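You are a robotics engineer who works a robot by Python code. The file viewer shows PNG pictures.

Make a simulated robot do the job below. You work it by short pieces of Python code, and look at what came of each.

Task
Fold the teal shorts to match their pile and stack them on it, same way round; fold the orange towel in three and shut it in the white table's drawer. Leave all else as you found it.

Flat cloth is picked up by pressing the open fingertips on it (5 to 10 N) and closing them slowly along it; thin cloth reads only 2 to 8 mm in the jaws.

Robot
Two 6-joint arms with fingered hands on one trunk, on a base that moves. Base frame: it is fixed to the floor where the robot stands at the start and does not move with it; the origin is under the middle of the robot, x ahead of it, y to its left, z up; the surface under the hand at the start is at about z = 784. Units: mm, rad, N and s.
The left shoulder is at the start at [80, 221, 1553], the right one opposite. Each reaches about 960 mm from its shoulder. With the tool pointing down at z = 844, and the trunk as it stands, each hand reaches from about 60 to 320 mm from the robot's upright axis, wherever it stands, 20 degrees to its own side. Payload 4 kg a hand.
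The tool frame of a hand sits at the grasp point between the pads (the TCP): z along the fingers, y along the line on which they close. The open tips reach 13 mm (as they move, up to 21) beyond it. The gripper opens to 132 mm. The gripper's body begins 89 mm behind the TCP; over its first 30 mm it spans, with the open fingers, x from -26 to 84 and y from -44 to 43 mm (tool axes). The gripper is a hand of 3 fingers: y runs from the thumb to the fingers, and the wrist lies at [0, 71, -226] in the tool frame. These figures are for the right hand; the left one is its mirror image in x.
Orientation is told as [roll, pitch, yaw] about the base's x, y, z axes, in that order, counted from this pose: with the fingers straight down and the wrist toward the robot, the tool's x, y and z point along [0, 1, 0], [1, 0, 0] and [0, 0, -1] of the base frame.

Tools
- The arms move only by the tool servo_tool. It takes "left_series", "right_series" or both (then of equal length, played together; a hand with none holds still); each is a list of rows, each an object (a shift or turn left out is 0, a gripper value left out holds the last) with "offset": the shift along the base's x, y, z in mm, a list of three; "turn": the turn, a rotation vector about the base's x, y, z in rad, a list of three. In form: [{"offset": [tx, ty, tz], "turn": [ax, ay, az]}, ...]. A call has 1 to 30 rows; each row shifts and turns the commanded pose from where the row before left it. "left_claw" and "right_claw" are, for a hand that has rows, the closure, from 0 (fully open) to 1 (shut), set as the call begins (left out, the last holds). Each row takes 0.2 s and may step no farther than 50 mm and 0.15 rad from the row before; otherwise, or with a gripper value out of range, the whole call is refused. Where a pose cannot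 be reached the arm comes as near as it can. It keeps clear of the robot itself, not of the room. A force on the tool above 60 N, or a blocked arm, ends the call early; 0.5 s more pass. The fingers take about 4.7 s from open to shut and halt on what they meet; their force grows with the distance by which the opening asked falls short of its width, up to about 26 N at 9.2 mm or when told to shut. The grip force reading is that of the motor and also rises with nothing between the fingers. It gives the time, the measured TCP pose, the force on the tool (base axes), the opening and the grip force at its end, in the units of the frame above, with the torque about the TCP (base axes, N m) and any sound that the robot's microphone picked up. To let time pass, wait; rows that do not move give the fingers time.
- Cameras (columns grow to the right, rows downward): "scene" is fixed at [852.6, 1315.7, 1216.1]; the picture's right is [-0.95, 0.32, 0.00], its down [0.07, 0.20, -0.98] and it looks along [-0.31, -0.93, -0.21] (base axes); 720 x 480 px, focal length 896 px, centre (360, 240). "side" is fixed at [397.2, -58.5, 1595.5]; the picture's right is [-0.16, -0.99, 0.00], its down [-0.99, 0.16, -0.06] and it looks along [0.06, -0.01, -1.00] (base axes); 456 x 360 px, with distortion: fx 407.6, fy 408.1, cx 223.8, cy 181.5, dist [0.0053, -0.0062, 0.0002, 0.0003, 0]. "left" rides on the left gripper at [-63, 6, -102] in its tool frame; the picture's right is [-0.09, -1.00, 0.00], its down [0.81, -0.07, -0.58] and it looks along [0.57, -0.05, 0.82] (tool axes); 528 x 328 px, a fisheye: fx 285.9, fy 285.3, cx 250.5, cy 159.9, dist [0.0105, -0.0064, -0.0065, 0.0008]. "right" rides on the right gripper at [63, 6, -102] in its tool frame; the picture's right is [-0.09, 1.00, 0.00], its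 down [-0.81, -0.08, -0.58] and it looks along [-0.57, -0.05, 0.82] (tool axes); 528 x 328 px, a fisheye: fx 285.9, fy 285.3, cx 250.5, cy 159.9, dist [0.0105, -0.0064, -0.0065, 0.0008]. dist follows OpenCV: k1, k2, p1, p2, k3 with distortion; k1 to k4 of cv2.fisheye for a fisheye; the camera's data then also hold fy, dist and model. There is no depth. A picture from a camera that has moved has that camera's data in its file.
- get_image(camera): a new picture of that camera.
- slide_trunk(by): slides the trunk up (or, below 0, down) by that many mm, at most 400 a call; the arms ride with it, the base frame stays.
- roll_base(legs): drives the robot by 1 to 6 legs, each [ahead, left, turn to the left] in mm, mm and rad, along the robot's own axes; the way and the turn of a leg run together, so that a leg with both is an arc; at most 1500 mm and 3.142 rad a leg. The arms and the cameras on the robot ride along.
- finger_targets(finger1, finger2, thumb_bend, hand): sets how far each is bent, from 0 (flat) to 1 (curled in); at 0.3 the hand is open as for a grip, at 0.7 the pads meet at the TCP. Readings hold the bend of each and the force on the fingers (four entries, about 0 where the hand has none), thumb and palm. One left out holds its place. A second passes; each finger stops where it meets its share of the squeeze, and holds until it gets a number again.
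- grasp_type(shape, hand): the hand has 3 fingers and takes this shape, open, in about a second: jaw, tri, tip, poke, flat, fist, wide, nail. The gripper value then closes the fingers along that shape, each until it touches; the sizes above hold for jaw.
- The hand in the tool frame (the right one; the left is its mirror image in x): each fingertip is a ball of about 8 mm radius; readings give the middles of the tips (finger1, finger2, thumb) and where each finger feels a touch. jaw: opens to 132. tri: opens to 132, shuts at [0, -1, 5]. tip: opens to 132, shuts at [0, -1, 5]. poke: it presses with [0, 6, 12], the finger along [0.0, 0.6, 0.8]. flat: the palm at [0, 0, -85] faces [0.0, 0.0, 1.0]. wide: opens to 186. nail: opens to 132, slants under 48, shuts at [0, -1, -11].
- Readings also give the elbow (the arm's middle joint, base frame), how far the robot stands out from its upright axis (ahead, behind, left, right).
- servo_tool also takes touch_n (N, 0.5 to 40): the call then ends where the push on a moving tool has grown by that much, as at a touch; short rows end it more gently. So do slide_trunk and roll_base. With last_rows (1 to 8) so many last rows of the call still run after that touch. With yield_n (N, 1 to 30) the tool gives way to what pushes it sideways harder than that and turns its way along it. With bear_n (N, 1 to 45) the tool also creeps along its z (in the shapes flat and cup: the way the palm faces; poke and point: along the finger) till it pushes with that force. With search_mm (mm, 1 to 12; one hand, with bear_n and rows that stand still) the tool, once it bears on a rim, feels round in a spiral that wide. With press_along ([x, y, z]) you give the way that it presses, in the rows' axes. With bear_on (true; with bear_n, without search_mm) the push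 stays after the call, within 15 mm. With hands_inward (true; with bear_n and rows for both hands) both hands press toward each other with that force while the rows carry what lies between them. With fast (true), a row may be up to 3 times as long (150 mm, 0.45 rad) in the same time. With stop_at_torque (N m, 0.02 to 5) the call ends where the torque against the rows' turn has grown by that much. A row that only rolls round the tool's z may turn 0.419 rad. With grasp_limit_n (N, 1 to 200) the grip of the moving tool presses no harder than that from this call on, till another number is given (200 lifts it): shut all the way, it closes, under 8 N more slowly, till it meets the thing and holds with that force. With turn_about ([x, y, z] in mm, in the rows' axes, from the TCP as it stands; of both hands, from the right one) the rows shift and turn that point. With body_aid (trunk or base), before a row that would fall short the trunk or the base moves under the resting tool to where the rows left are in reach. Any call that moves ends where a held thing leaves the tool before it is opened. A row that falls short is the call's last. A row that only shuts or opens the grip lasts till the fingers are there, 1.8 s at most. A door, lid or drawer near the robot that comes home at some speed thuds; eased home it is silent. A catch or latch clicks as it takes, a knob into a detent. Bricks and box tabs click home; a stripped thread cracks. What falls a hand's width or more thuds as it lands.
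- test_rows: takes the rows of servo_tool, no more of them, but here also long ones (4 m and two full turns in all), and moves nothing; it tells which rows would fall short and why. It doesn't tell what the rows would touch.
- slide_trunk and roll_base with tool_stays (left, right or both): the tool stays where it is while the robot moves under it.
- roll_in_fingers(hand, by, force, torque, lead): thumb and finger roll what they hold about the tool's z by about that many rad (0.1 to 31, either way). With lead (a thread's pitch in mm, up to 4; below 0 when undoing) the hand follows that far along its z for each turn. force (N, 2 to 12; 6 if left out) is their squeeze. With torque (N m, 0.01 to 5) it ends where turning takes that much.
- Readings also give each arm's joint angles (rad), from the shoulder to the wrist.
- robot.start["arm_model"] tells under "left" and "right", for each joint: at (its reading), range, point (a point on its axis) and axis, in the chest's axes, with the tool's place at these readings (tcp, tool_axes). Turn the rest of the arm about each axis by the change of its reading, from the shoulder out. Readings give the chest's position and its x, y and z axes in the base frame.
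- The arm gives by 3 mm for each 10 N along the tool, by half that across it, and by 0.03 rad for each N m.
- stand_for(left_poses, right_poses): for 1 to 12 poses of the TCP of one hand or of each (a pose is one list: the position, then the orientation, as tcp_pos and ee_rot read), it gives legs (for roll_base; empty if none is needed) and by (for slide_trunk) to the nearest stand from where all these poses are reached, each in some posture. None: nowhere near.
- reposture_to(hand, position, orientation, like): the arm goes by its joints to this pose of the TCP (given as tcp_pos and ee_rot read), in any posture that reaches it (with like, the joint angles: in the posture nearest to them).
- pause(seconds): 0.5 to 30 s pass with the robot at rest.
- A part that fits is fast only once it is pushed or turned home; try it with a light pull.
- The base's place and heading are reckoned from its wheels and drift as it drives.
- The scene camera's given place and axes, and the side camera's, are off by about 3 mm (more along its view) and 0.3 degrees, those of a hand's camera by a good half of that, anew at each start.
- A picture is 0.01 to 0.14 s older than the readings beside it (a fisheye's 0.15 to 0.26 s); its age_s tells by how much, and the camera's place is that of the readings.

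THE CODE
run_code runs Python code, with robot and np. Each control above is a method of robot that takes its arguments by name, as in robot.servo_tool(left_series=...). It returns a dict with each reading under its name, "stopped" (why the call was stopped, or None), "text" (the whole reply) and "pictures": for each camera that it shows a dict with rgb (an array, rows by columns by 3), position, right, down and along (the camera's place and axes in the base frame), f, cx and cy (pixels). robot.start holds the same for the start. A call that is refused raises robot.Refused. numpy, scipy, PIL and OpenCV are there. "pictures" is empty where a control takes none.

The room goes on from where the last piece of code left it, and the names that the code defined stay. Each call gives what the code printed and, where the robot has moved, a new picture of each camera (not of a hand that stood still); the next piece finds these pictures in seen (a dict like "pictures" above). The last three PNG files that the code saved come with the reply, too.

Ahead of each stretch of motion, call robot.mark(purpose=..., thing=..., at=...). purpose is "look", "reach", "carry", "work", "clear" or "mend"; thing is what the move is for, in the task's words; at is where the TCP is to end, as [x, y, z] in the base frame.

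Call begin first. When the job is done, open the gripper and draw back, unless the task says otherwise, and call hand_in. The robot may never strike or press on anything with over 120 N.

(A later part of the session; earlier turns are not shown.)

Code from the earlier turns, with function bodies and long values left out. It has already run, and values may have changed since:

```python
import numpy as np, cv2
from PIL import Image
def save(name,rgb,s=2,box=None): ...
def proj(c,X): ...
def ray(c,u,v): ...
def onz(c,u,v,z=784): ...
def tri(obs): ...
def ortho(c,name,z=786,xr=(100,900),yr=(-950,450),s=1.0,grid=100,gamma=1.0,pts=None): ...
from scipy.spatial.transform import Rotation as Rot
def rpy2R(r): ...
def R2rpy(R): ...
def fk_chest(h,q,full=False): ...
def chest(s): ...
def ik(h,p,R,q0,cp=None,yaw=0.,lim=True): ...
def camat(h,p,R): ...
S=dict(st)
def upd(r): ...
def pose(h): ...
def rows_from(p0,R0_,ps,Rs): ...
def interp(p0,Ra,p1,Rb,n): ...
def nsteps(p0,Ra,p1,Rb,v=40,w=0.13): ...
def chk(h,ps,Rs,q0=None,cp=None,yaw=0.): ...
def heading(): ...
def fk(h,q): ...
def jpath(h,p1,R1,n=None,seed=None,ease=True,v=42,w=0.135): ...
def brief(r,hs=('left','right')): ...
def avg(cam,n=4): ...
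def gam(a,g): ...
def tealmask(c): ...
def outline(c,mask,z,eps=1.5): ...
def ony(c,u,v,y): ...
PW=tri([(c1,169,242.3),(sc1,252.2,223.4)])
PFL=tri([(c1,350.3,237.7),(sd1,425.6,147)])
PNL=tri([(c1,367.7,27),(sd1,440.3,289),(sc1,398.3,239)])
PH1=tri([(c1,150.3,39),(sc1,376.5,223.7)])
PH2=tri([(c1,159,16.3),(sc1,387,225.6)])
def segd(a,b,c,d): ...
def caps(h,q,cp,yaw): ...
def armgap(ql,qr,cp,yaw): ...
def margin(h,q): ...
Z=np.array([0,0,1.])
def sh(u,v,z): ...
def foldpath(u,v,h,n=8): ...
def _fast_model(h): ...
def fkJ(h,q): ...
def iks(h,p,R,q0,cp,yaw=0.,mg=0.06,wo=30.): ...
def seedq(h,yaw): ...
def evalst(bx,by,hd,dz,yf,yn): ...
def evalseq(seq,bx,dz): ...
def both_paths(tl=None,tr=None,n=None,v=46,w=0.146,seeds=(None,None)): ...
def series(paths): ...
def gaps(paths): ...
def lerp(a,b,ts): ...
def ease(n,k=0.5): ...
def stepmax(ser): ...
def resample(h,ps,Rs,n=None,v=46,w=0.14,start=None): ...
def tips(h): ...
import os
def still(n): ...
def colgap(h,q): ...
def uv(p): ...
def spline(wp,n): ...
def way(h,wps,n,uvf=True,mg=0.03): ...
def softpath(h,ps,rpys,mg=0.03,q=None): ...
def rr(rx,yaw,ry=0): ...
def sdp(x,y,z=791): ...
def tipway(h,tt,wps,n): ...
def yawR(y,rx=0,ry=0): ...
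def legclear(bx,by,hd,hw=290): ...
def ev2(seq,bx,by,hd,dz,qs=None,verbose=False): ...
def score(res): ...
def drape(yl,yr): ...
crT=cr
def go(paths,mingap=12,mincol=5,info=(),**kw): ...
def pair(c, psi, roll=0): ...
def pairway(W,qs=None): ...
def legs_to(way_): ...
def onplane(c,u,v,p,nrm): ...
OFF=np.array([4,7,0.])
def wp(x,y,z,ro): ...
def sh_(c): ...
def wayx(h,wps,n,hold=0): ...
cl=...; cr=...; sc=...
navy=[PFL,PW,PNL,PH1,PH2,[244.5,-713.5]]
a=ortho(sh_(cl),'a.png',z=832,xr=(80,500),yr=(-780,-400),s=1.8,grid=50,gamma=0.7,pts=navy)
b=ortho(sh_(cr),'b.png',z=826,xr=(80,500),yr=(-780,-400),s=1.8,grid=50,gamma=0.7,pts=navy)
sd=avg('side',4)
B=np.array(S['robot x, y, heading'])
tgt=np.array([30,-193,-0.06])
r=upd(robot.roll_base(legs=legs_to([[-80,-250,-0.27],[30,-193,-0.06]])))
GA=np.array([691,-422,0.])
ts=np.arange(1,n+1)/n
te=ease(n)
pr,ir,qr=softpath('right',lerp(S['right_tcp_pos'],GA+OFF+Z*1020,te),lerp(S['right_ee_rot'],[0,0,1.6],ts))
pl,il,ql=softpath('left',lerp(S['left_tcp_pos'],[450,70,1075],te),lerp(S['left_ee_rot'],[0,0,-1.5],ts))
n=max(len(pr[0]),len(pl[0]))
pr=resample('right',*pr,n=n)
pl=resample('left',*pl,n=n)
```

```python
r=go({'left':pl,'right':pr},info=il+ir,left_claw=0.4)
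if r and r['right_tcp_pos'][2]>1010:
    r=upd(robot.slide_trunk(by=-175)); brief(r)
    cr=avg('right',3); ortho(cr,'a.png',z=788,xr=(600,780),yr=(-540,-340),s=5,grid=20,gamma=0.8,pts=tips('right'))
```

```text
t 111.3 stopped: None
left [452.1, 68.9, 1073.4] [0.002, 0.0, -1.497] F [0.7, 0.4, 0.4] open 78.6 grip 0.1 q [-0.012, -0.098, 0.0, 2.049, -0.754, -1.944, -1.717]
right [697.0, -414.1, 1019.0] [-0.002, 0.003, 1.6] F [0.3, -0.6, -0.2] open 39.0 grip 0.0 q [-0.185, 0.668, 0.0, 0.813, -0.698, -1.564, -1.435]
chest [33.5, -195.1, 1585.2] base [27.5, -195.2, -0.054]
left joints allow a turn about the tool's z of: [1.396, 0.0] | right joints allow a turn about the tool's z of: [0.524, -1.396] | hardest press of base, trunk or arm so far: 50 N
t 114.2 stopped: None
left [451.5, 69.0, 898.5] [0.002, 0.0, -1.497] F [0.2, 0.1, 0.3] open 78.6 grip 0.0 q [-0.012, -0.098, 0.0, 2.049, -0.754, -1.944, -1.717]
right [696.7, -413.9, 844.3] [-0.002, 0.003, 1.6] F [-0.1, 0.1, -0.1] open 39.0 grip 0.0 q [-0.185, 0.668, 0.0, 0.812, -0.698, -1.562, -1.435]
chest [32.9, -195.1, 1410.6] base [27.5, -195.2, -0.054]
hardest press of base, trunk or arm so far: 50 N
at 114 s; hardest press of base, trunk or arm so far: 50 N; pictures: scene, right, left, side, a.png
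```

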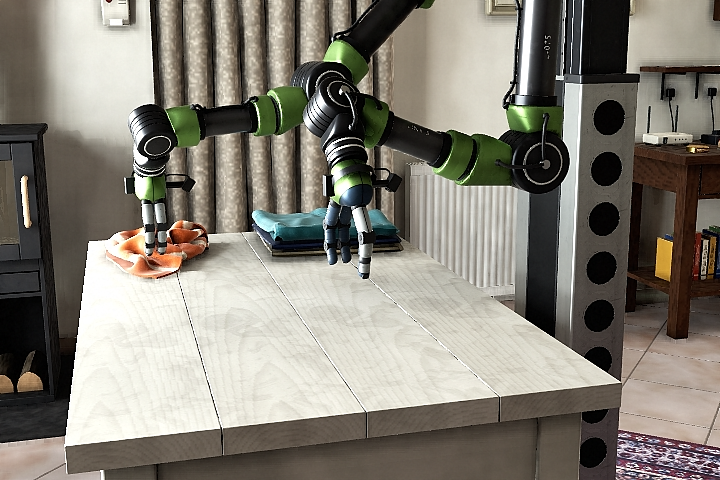

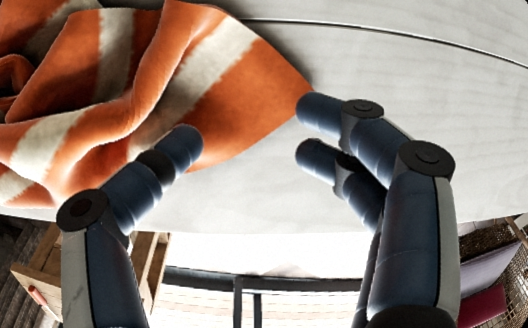

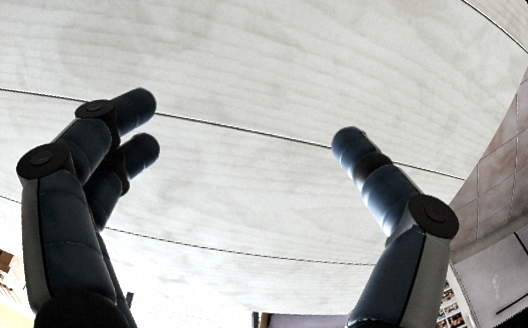

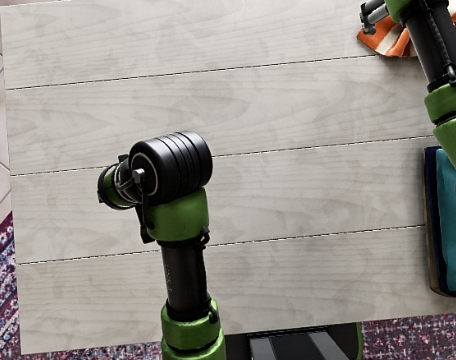

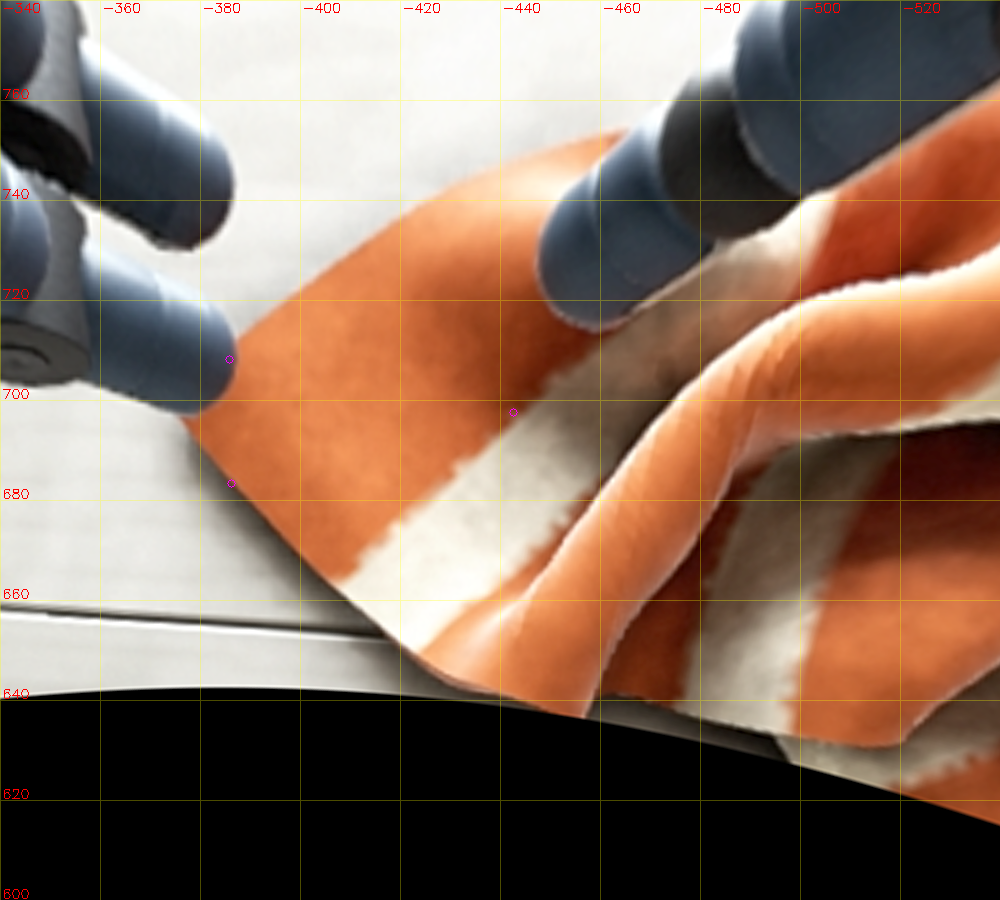

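```python
OFF=np.array([6,3,0.])
r=upd(robot.servo_tool(right_series=[{'offset':[0.5,-3,-14]},{'offset':[0.5,-3,-11]},{'offset':[0,0,-5]}]+still(7),bear_n=7)); brief(r,('right',))
if r['right_force'][2]>4.5:
    robot.mark(purpose='work',thing='orange towel: pinch up its corner',at=[698,-432,801])
    r=upd(robot.servo_tool(right_series=[{'offset':[0,-2,0]}]*6+still(4),bear_n=7,right_claw=1)); brief(r,('right',))
```

```text
t 116.8 stopped: None
right [698.5, -420.3, 800.8] [-0.002, 0.0, 1.6] F [-2.0, -0.4, 8.6] open 38.1 grip 0.1 q [-0.173, 0.761, 0.0, 0.508, -0.709, -1.393, -1.307]
chest [31.5, -194.6, 1410.6] base [27.5, -195.2, -0.054]
right joints allow a turn about the tool's z of: [0.0, -1.396] | hardest press of base, trunk or arm so far: 50 N
t 119.4 stopped: None
right [698.2, -432.1, 798.9] [-0.002, 0.004, 1.6] F [0.1, 0.7, 3.4] open 0.0 grip 25.9 q [-0.155, 0.745, 0.0, 0.532, -0.714, -1.389, -1.325]
chest [32.9, -194.9, 1410.5] base [27.5, -195.2, -0.054]
right joints allow a turn about the tool's z of: [0.0, -1.396] | hardest press of base, trunk or arm so far: 50 N
at 119 s; hardest press of base, trunk or arm so far: 50 N; pictures: scene, right, side
```

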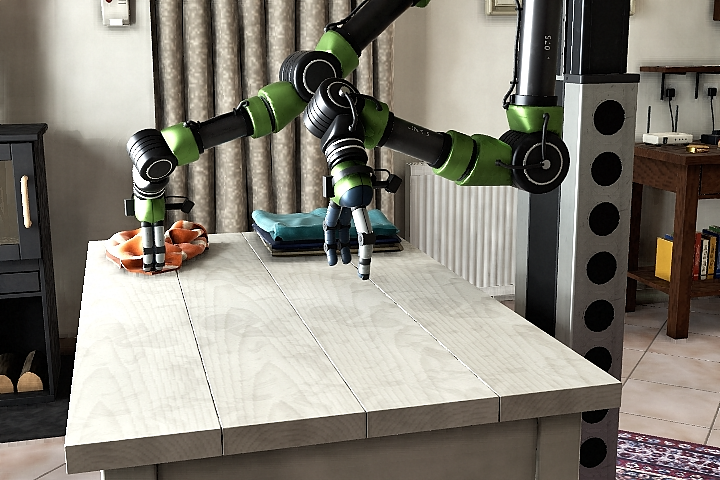

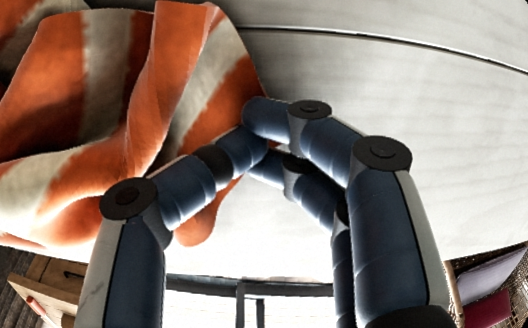

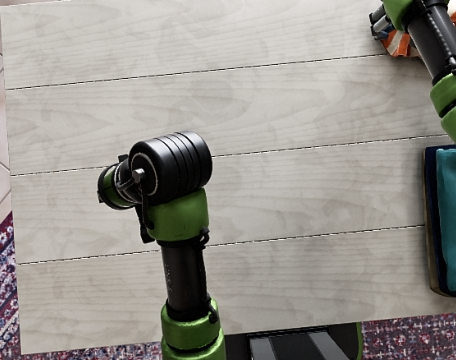

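```python
cr=avg('right',4); sc=avg('scene',3)
save('a.png',gam(cr['rgb'],0.55),4,(100,0,400,280)); save('b.png',gam(sc['rgb'],0.8),10,(95,210,220,285))
print(S['right_fingertips'],tips('right'))
```

```text
[[12.1, 4.4, 3.1], [-12.3, 1.9, 3.5], [-0.1, 1.3, 0.4]] [[ 685.98 -428.07  795.76]
 [ 710.45 -429.86  795.42]
 [ 698.26 -430.8   798.5 ]]
at 119 s; hardest press of base, trunk or arm so far: 50 N; pictures: a.png, b.png
```

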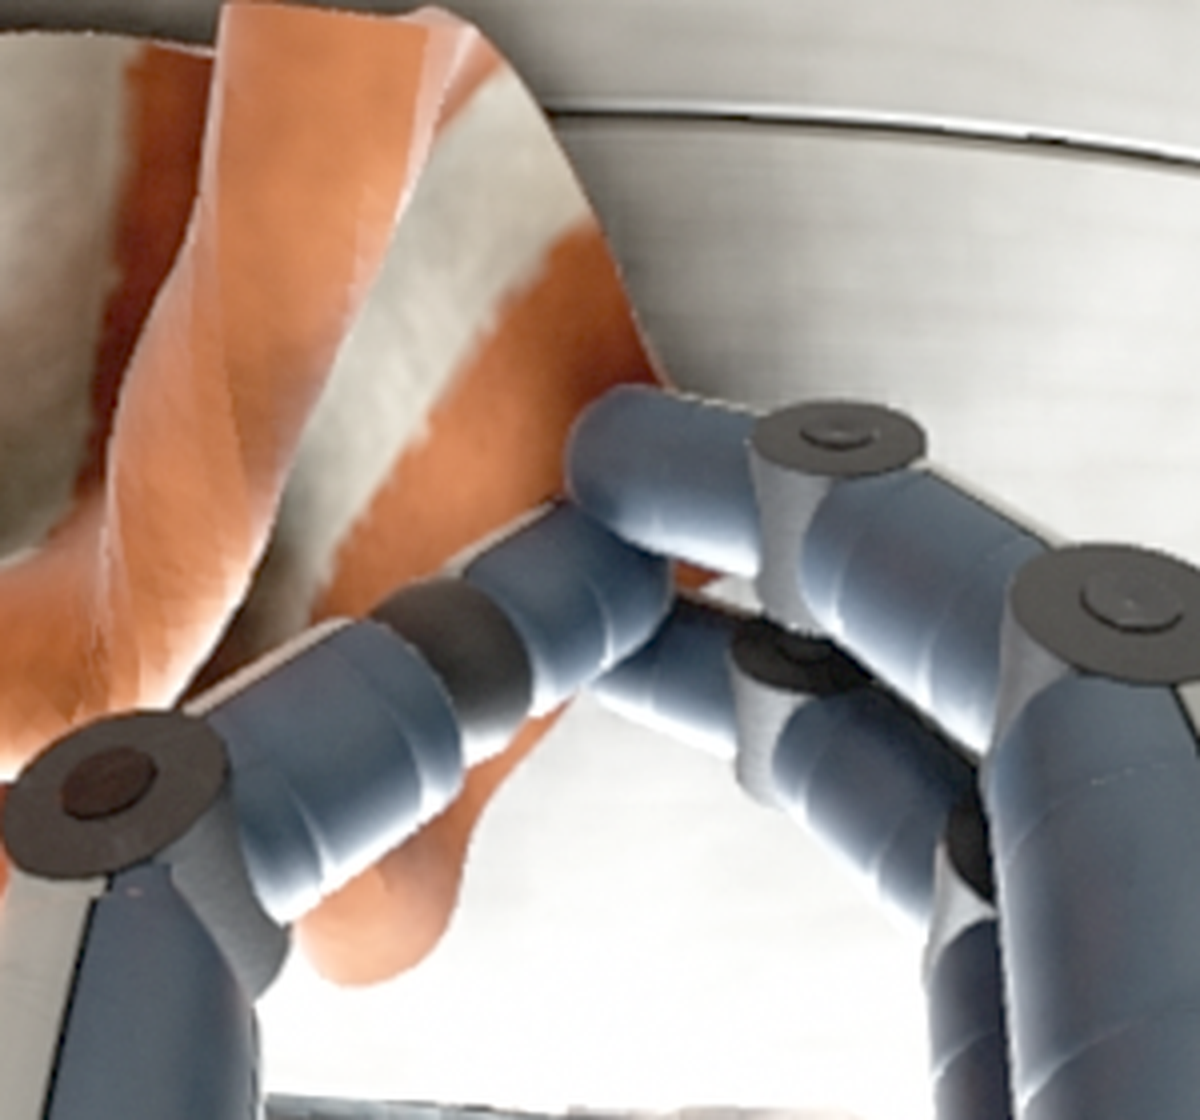

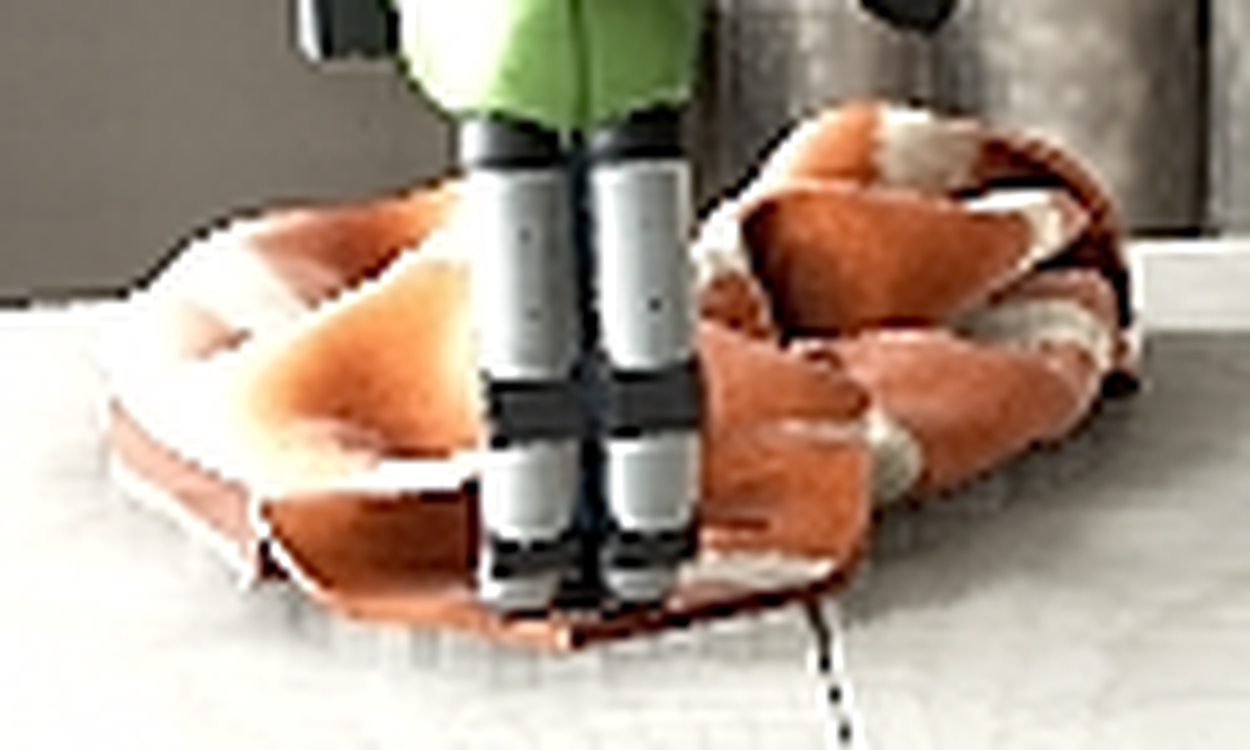

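```python
robot.mark(purpose='mend',thing='orange towel: pinch its corner again',at=[698,-424,801])
rows=[{'offset':[0,1.2,0.1],'turn':[0.004,0,0]}]*7+still(6)
r=upd(robot.servo_tool(right_series=rows,bear_n=8,right_claw=0.58)); brief(r,('right',))
print(r['right_moment'],r.get('right_mean force'),S['right_fingertips'],tips('right'))
cr=avg('right',3); save('a.png',gam(cr['rgb'],0.55),4,(100,0,400,280))
```

```text
t 122.6 stopped: None
right [699.0, -424.2, 800.5] [-0.002, -0.014, 1.599] F [-0.4, -1.9, 10.7] open 53.7 grip 0.1 q [-0.161, 0.761, 0.0, 0.51, -0.696, -1.384, -1.319]
chest [31.4, -194.6, 1410.6] base [27.5, -195.1, -0.054]
right joints allow a turn about the tool's z of: [0.0, -1.396] | hardest press of base, trunk or arm so far: 50 N
[-0.31, 0.0, -0.02] [-0.25, -2.85, 8.42] [[11.9, 36.2, 4.7], [-11.9, 35.6, 5.1], [0.0, -34.8, 3.9]] [[ 686.09 -388.29  796.28]
 [ 709.9  -388.21  795.92]
 [ 699.99 -458.93  796.11]]
at 123 s; hardest press of base, trunk or arm so far: 50 N; pictures: scene, right, side, a.png
```

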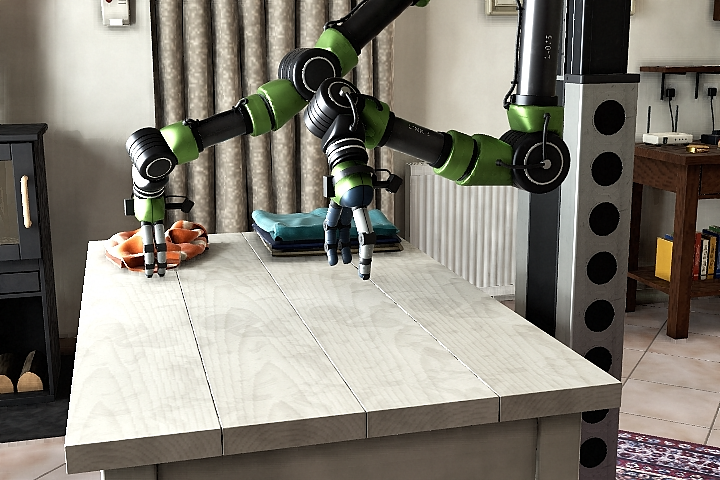

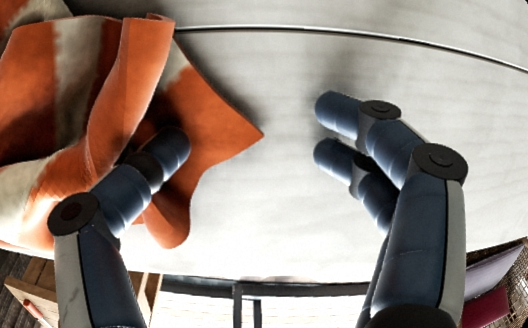

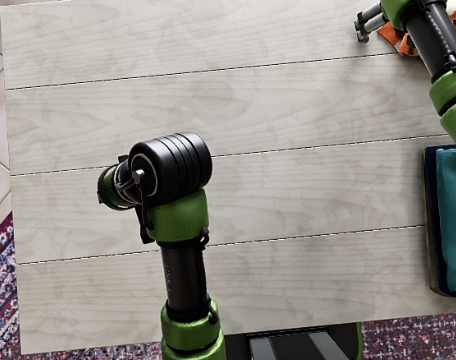

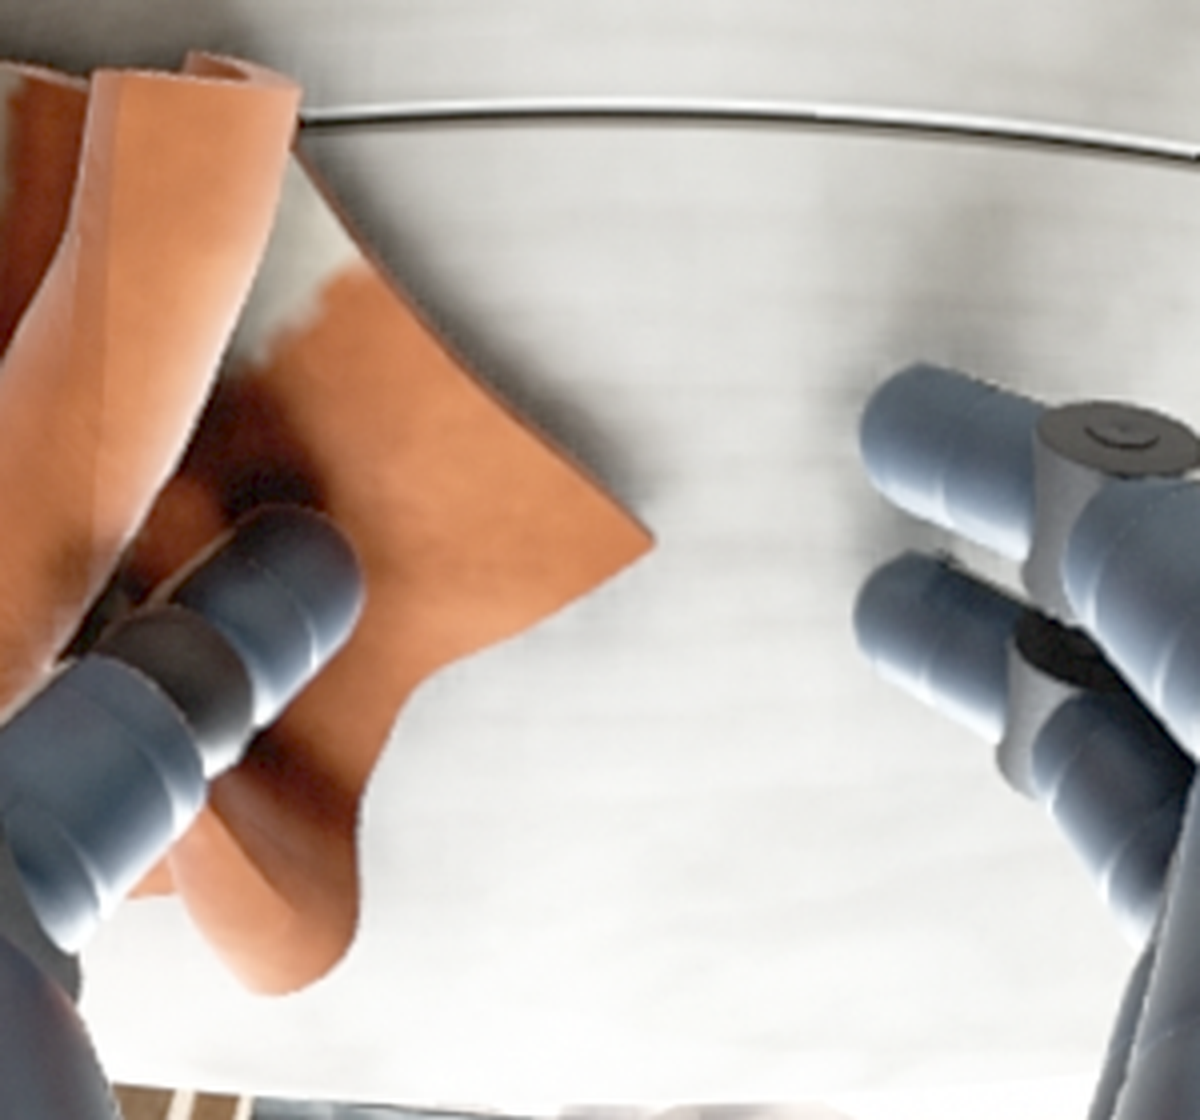

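```python
sc=avg('scene',3); sd=avg('side',3)
rows=[{'offset':[0,0,-0.55],'turn':[-0.014,0,0]}]*3+[{'offset':[0,0,-0.1],'turn':[-0.004,0,0]}]*6+still(5)
r=upd(robot.servo_tool(right_series=rows,bear_n=8,right_claw=1)); brief(r,('right',))
print(r['right_moment'],r.get('right_mean force'),S['right_fingertips'],tips('right'))
cr=avg('right',3); save('a.png',gam(cr['rgb'],0.55),4,(100,0,400,280))
```

```text
t 126.0 stopped: None
right [698.5, -424.5, 796.6] [-0.002, 0.04, 1.599] F [-0.2, -0.9, 5.0] open 14.1 grip 26.0 q [-0.182, 0.789, 0.0, 0.433, -0.752, -1.375, -1.26]
chest [32.6, -195.0, 1410.5] base [27.5, -195.2, -0.054]
right joints allow a turn about the tool's z of: [0.0, -1.396] | hardest press of base, trunk or arm so far: 50 N
[-0.14, -0.09, 0.02] [-0.27, 0.82, 6.59] [[11.6, -5.0, 0.9], [-12.6, -5.5, 0.2], [0.1, -23.7, 0.7]] [[ 687.05 -429.86  795.88]
 [ 711.25 -429.65  796.65]
 [ 699.07 -448.2   796.85]]
at 126 s; hardest press of base, trunk or arm so far: 50 N; pictures: scene, right, side, a.png
```

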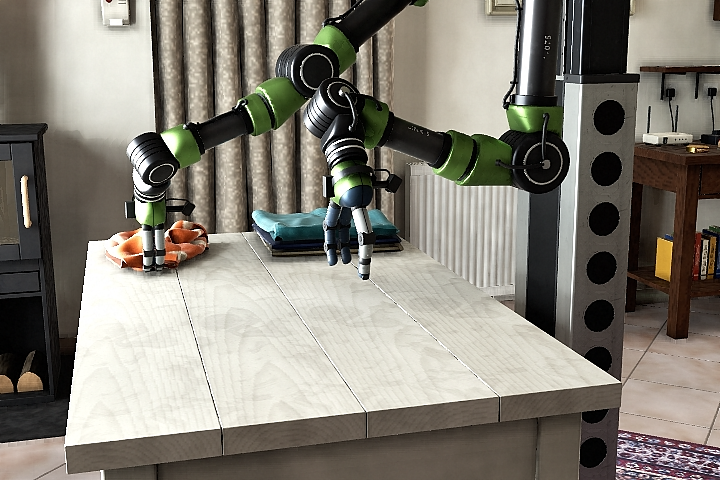

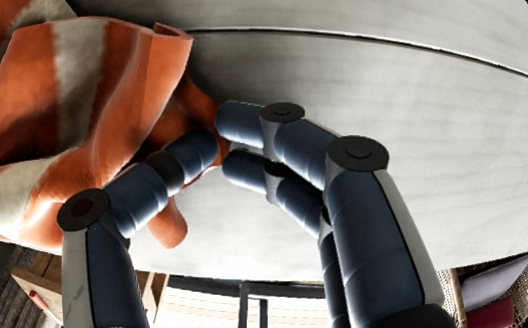

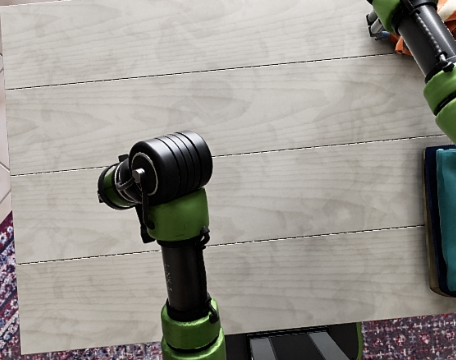

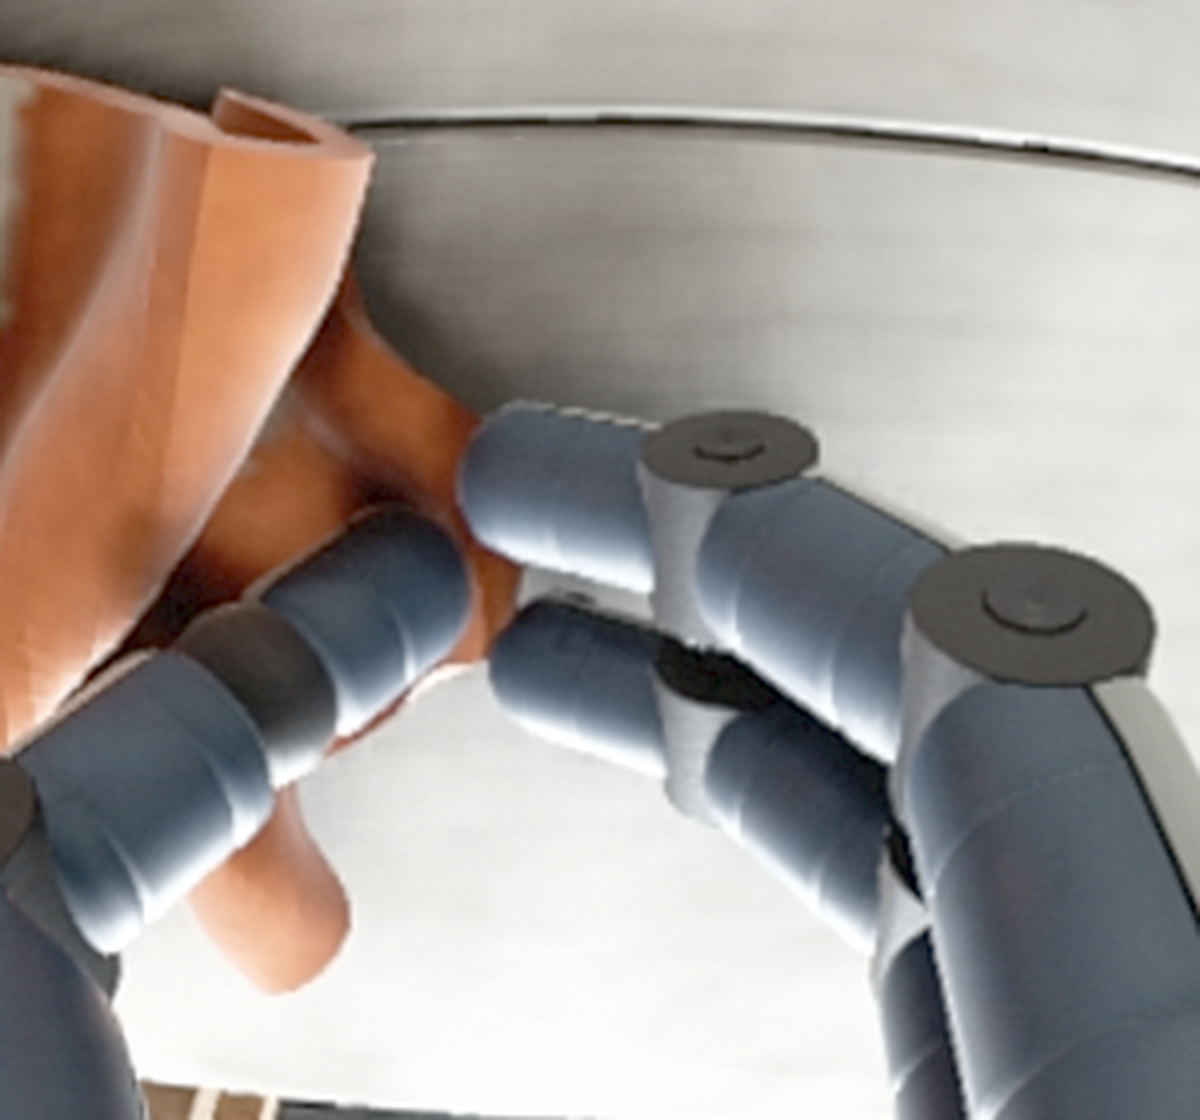

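```python
robot.mark(purpose='work',thing='orange towel: lift it by the corner to open it out',at=[520,-280,1300])
r=upd(robot.servo_tool(right_series=[{'offset':[0,0,4]},{'offset':[0,1,7]},{'offset':[0,3,10]},{'offset':[-1,5,14]},{'offset':[-2,6,16]}])); brief(r,('right',))
print(S['right_fingertips'])
cr=avg('right',3); save('a.png',gam(cr['rgb'],0.55),4,(100,0,400,280))
```

```text
t 127.9 stopped: None
right [694.3, -408.4, 845.6] [-0.002, 0.04, 1.6] F [-0.9, -0.6, 0.2] open 7.2 grip 26.1 q [-0.208, 0.667, 0.0, 0.812, -0.731, -1.581, -1.415]
chest [33.0, -194.9, 1410.6] base [27.5, -195.1, -0.054]
right joints allow a turn about the tool's z of: [0.524, -1.396] | hardest press of base, trunk or arm so far: 50 N
[[12.3, -10.8, -0.6], [-12.7, -5.3, 2.2], [0.0, -17.2, -0.1]]
at 128 s; hardest press of base, trunk or arm so far: 50 N; pictures: scene, right, side, a.png
```

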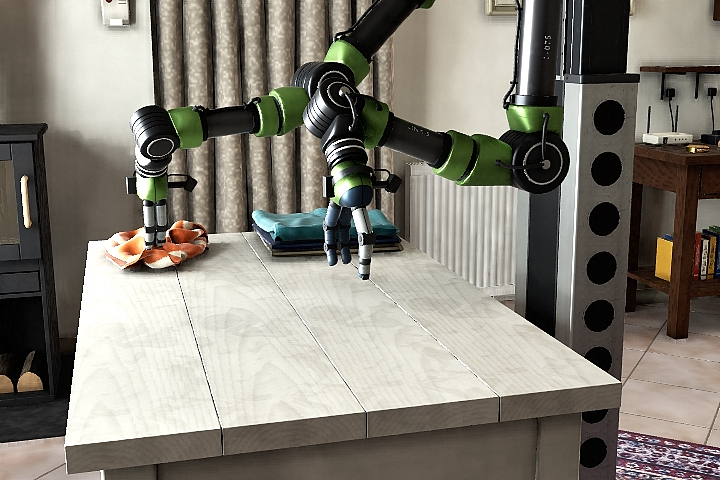

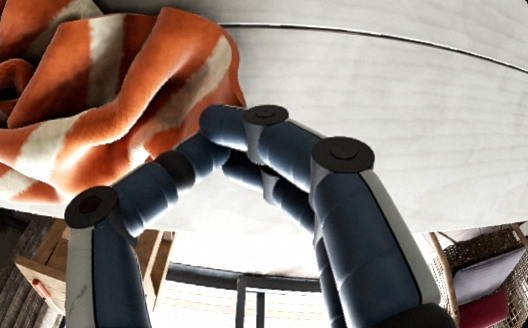

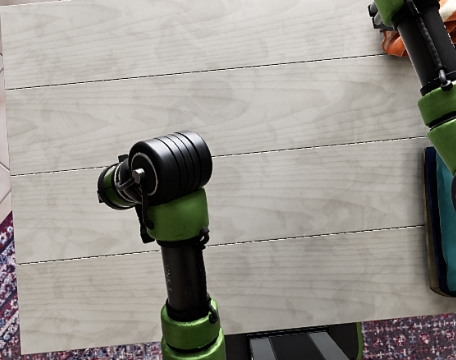

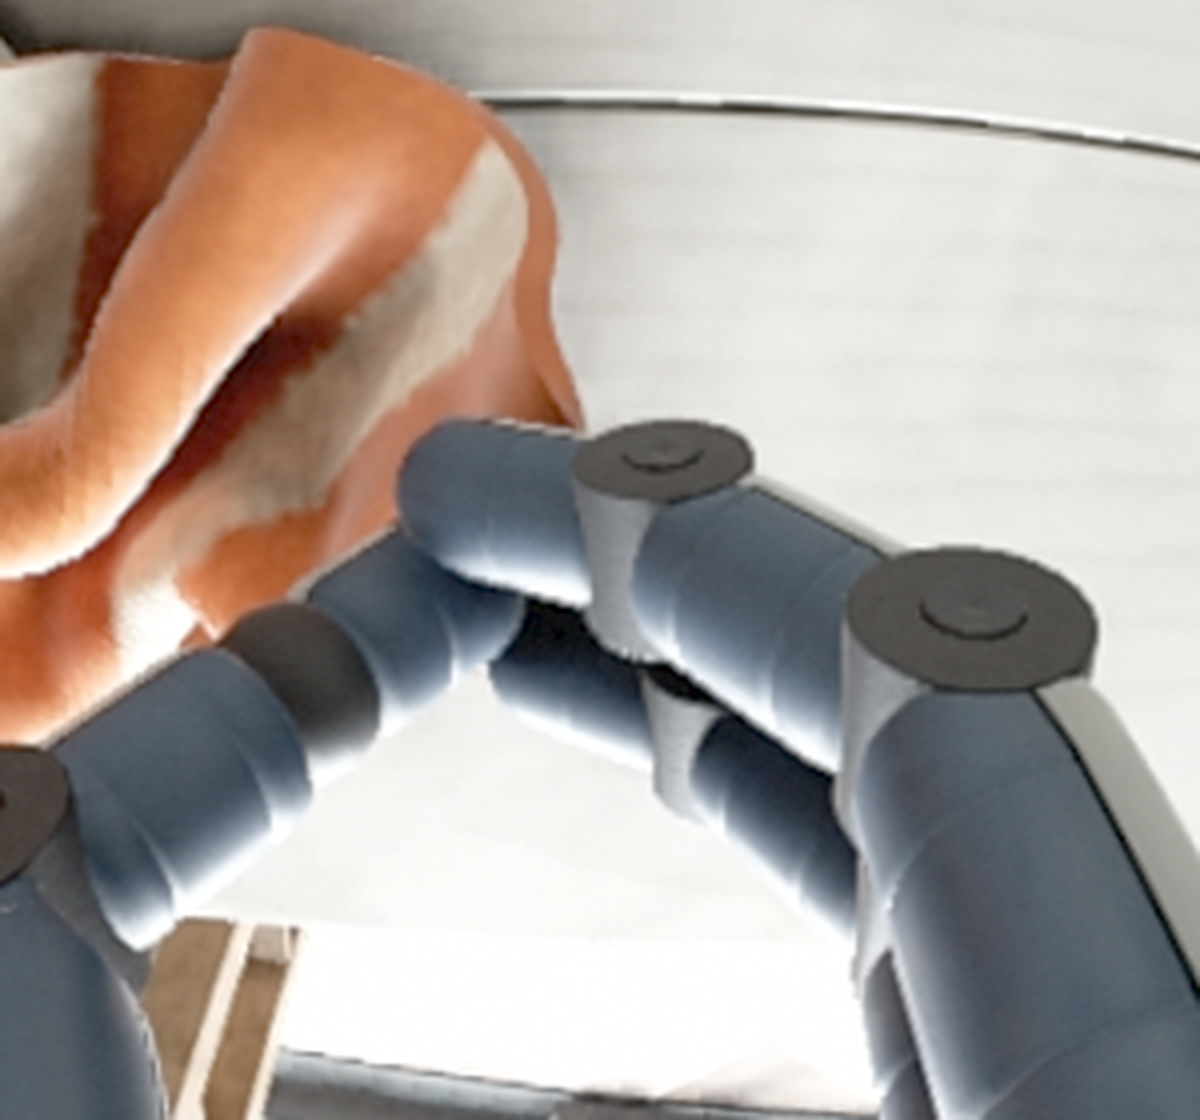

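```python
sc=avg('scene',4); sd=avg('side',4)
save('b.png',gam(sc['rgb'],0.8),10,(95,205,220,285)); save('c.png',gam(sd['rgb'],0.7),10,(350,0,456,80))
```

```text
at 128 s; hardest press of base, trunk or arm so far: 50 N; pictures: b.png, c.png
```

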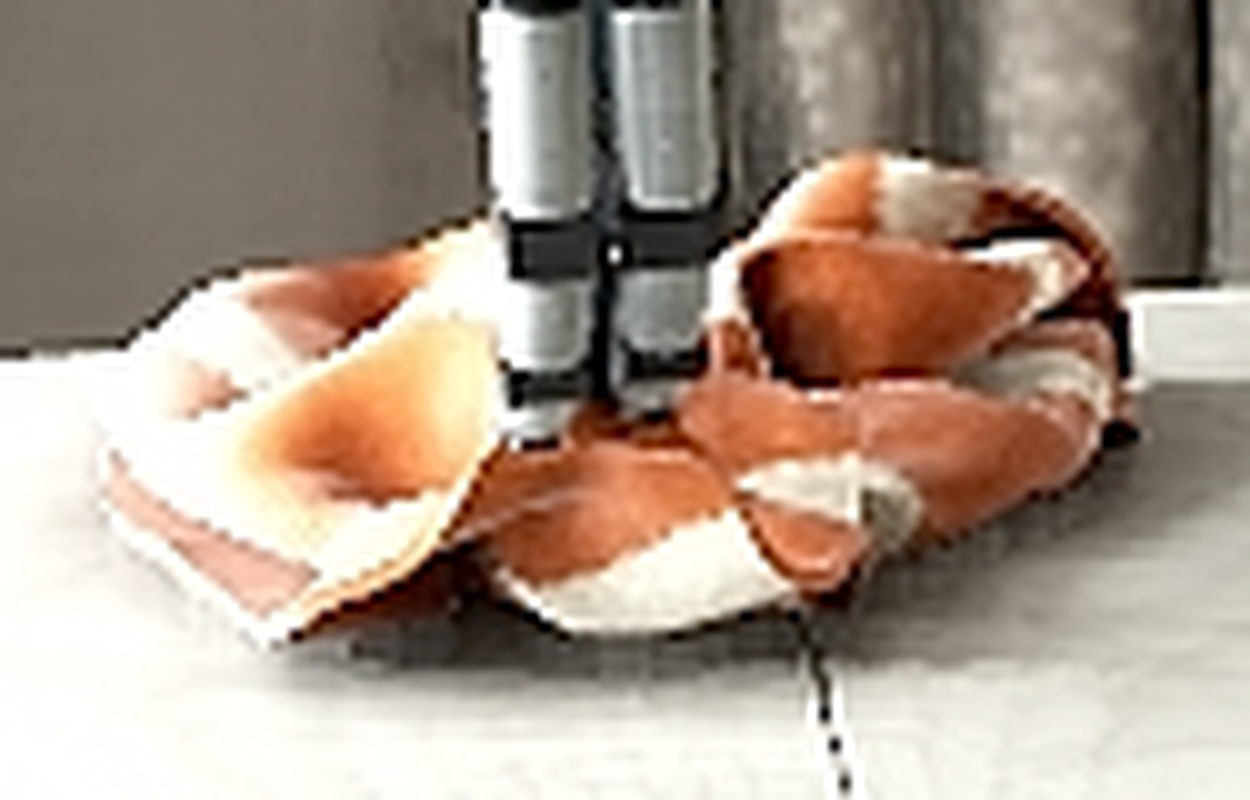

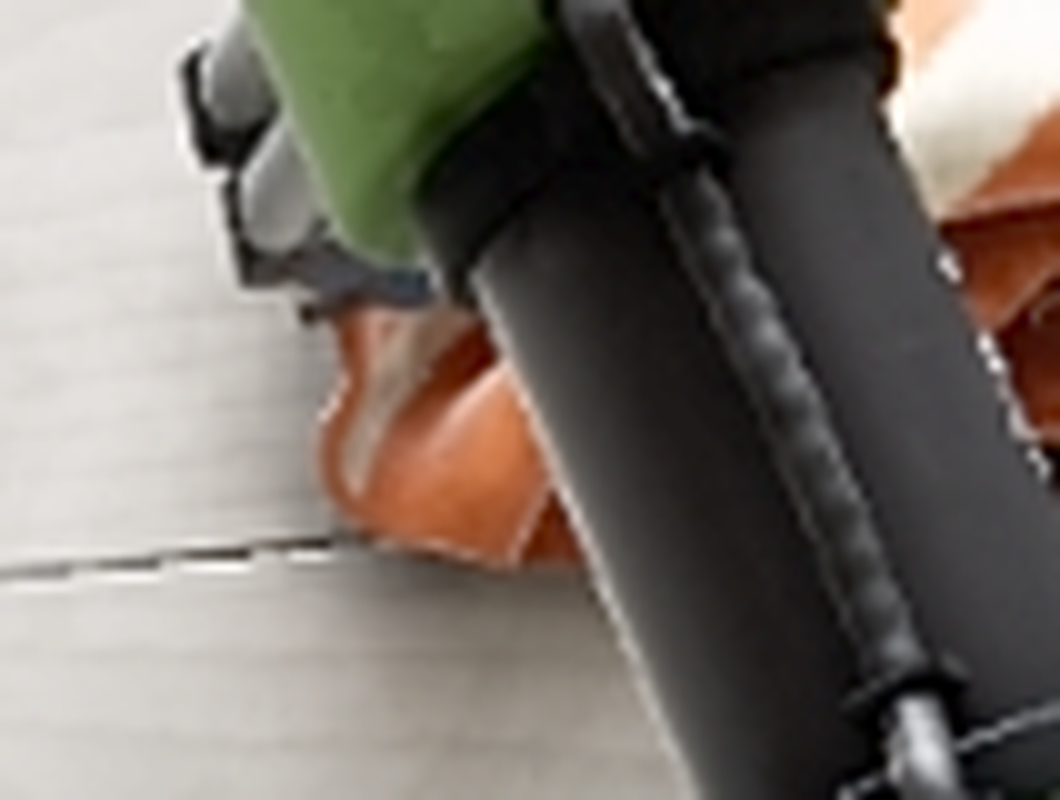

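```python
r=upd(robot.slide_trunk(by=178)); brief(r,('right',))
pr,ir,qr=way('right',[[680,-390,1075,0,0,1.75],[650,-355,1135,0,0,1.95],[610,-310,1200,0,0,2.15],[570,-270,1260,0,0,2.35],[545,-245,1300,0,0,2.5]],16,uvf=False)
print(ir,qr,gaps({'right':pr}))
sc=avg('scene',2); save('b.png',gam(sc['rgb'],0.8),4,(80,60,320,300))
```

```text
t 130.8 stopped: None
right [695.0, -408.2, 1022.9] [0.0, 0.04, 1.6] F [-0.1, -0.1, -0.2] open 7.2 grip 25.7 q [-0.208, 0.668, 0.0, 0.808, -0.731, -1.581, -1.414]
chest [33.9, -194.9, 1588.4] base [27.5, -195.2, -0.054]
hardest press of base, trunk or arm so far: 50 N
[(0, 0, 302), (0, 0, 291), (0, 0, 282), (0, 0, 272), (0, 0, 261), (0, 0, 251), (0, 0, 243), (0, 0, 235), (0, 0, 229), (0, 0, 224), (0, 0, 220), (0, 0, 217), (0, 1, 213), (0, 3, 208), (0, 4, 204), (0, 5, 202)] [-0.58  0.45  0.    2.06 -0.74 -1.98 -2.49] 228 231 231 225 216 205 192 179 168 160 155 153 152 150 150 150
at 131 s; hardest press of base, trunk or arm so far: 50 N; pictures: scene, right, left, side, b.png
```

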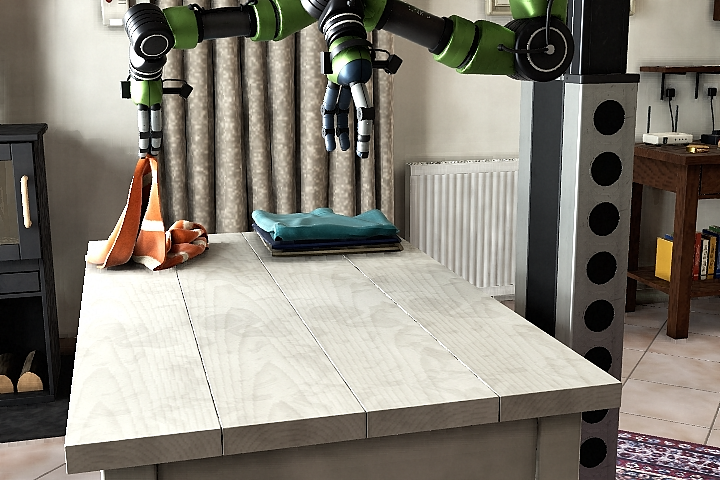

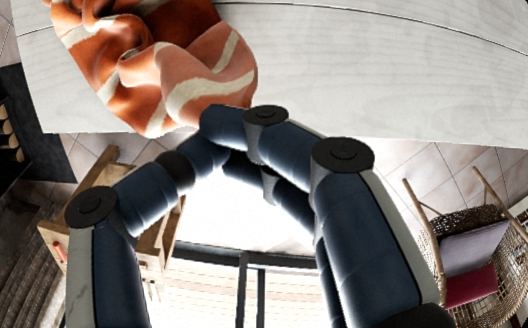

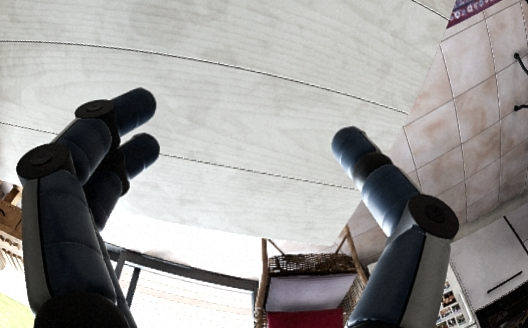

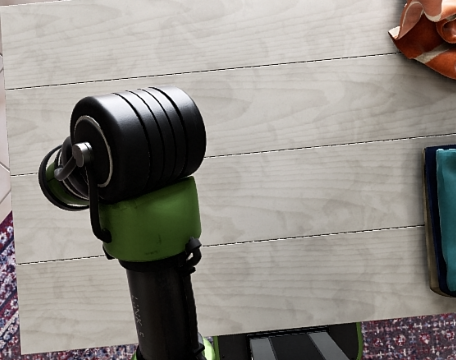

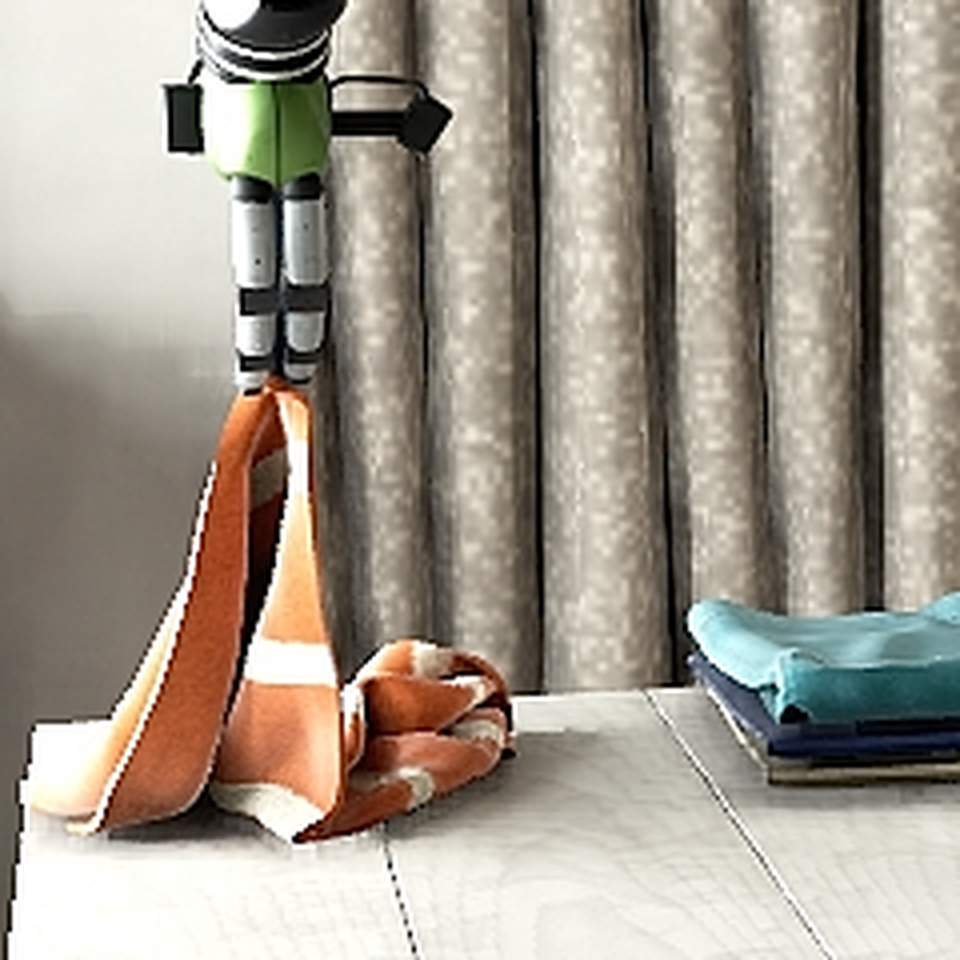

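```python
r=go({'right':pr},info=ir)
sc=avg('scene',2); save('b.png',gam(sc['rgb'],0.8),3.2,(80,0,400,320))
```

```text
t 135.1 stopped: None
left [451.9, 69.3, 1076.1] [0.002, 0.0, -1.497] F [0.8, -0.4, 0.4] open 78.6 grip 0.0 q [-0.014, -0.096, 0.0, 2.046, -0.754, -1.944, -1.716]
right [544.5, -244.6, 1301.3] [-0.035, 0.07, 2.531] F [-0.3, 0.0, -0.8] open 6.3 grip 25.6 q [-0.588, 0.45, 0.0, 2.065, -0.745, -1.979, -2.482]
chest [32.5, -194.1, 1588.5] base [27.5, -195.2, -0.054]
right joints allow a turn about the tool's z of: [0.0, -0.698] | hardest press of base, trunk or arm so far: 50 N
at 136 s; hardest press of base, trunk or arm so far: 50 N; pictures: scene, right, side, b.png
```

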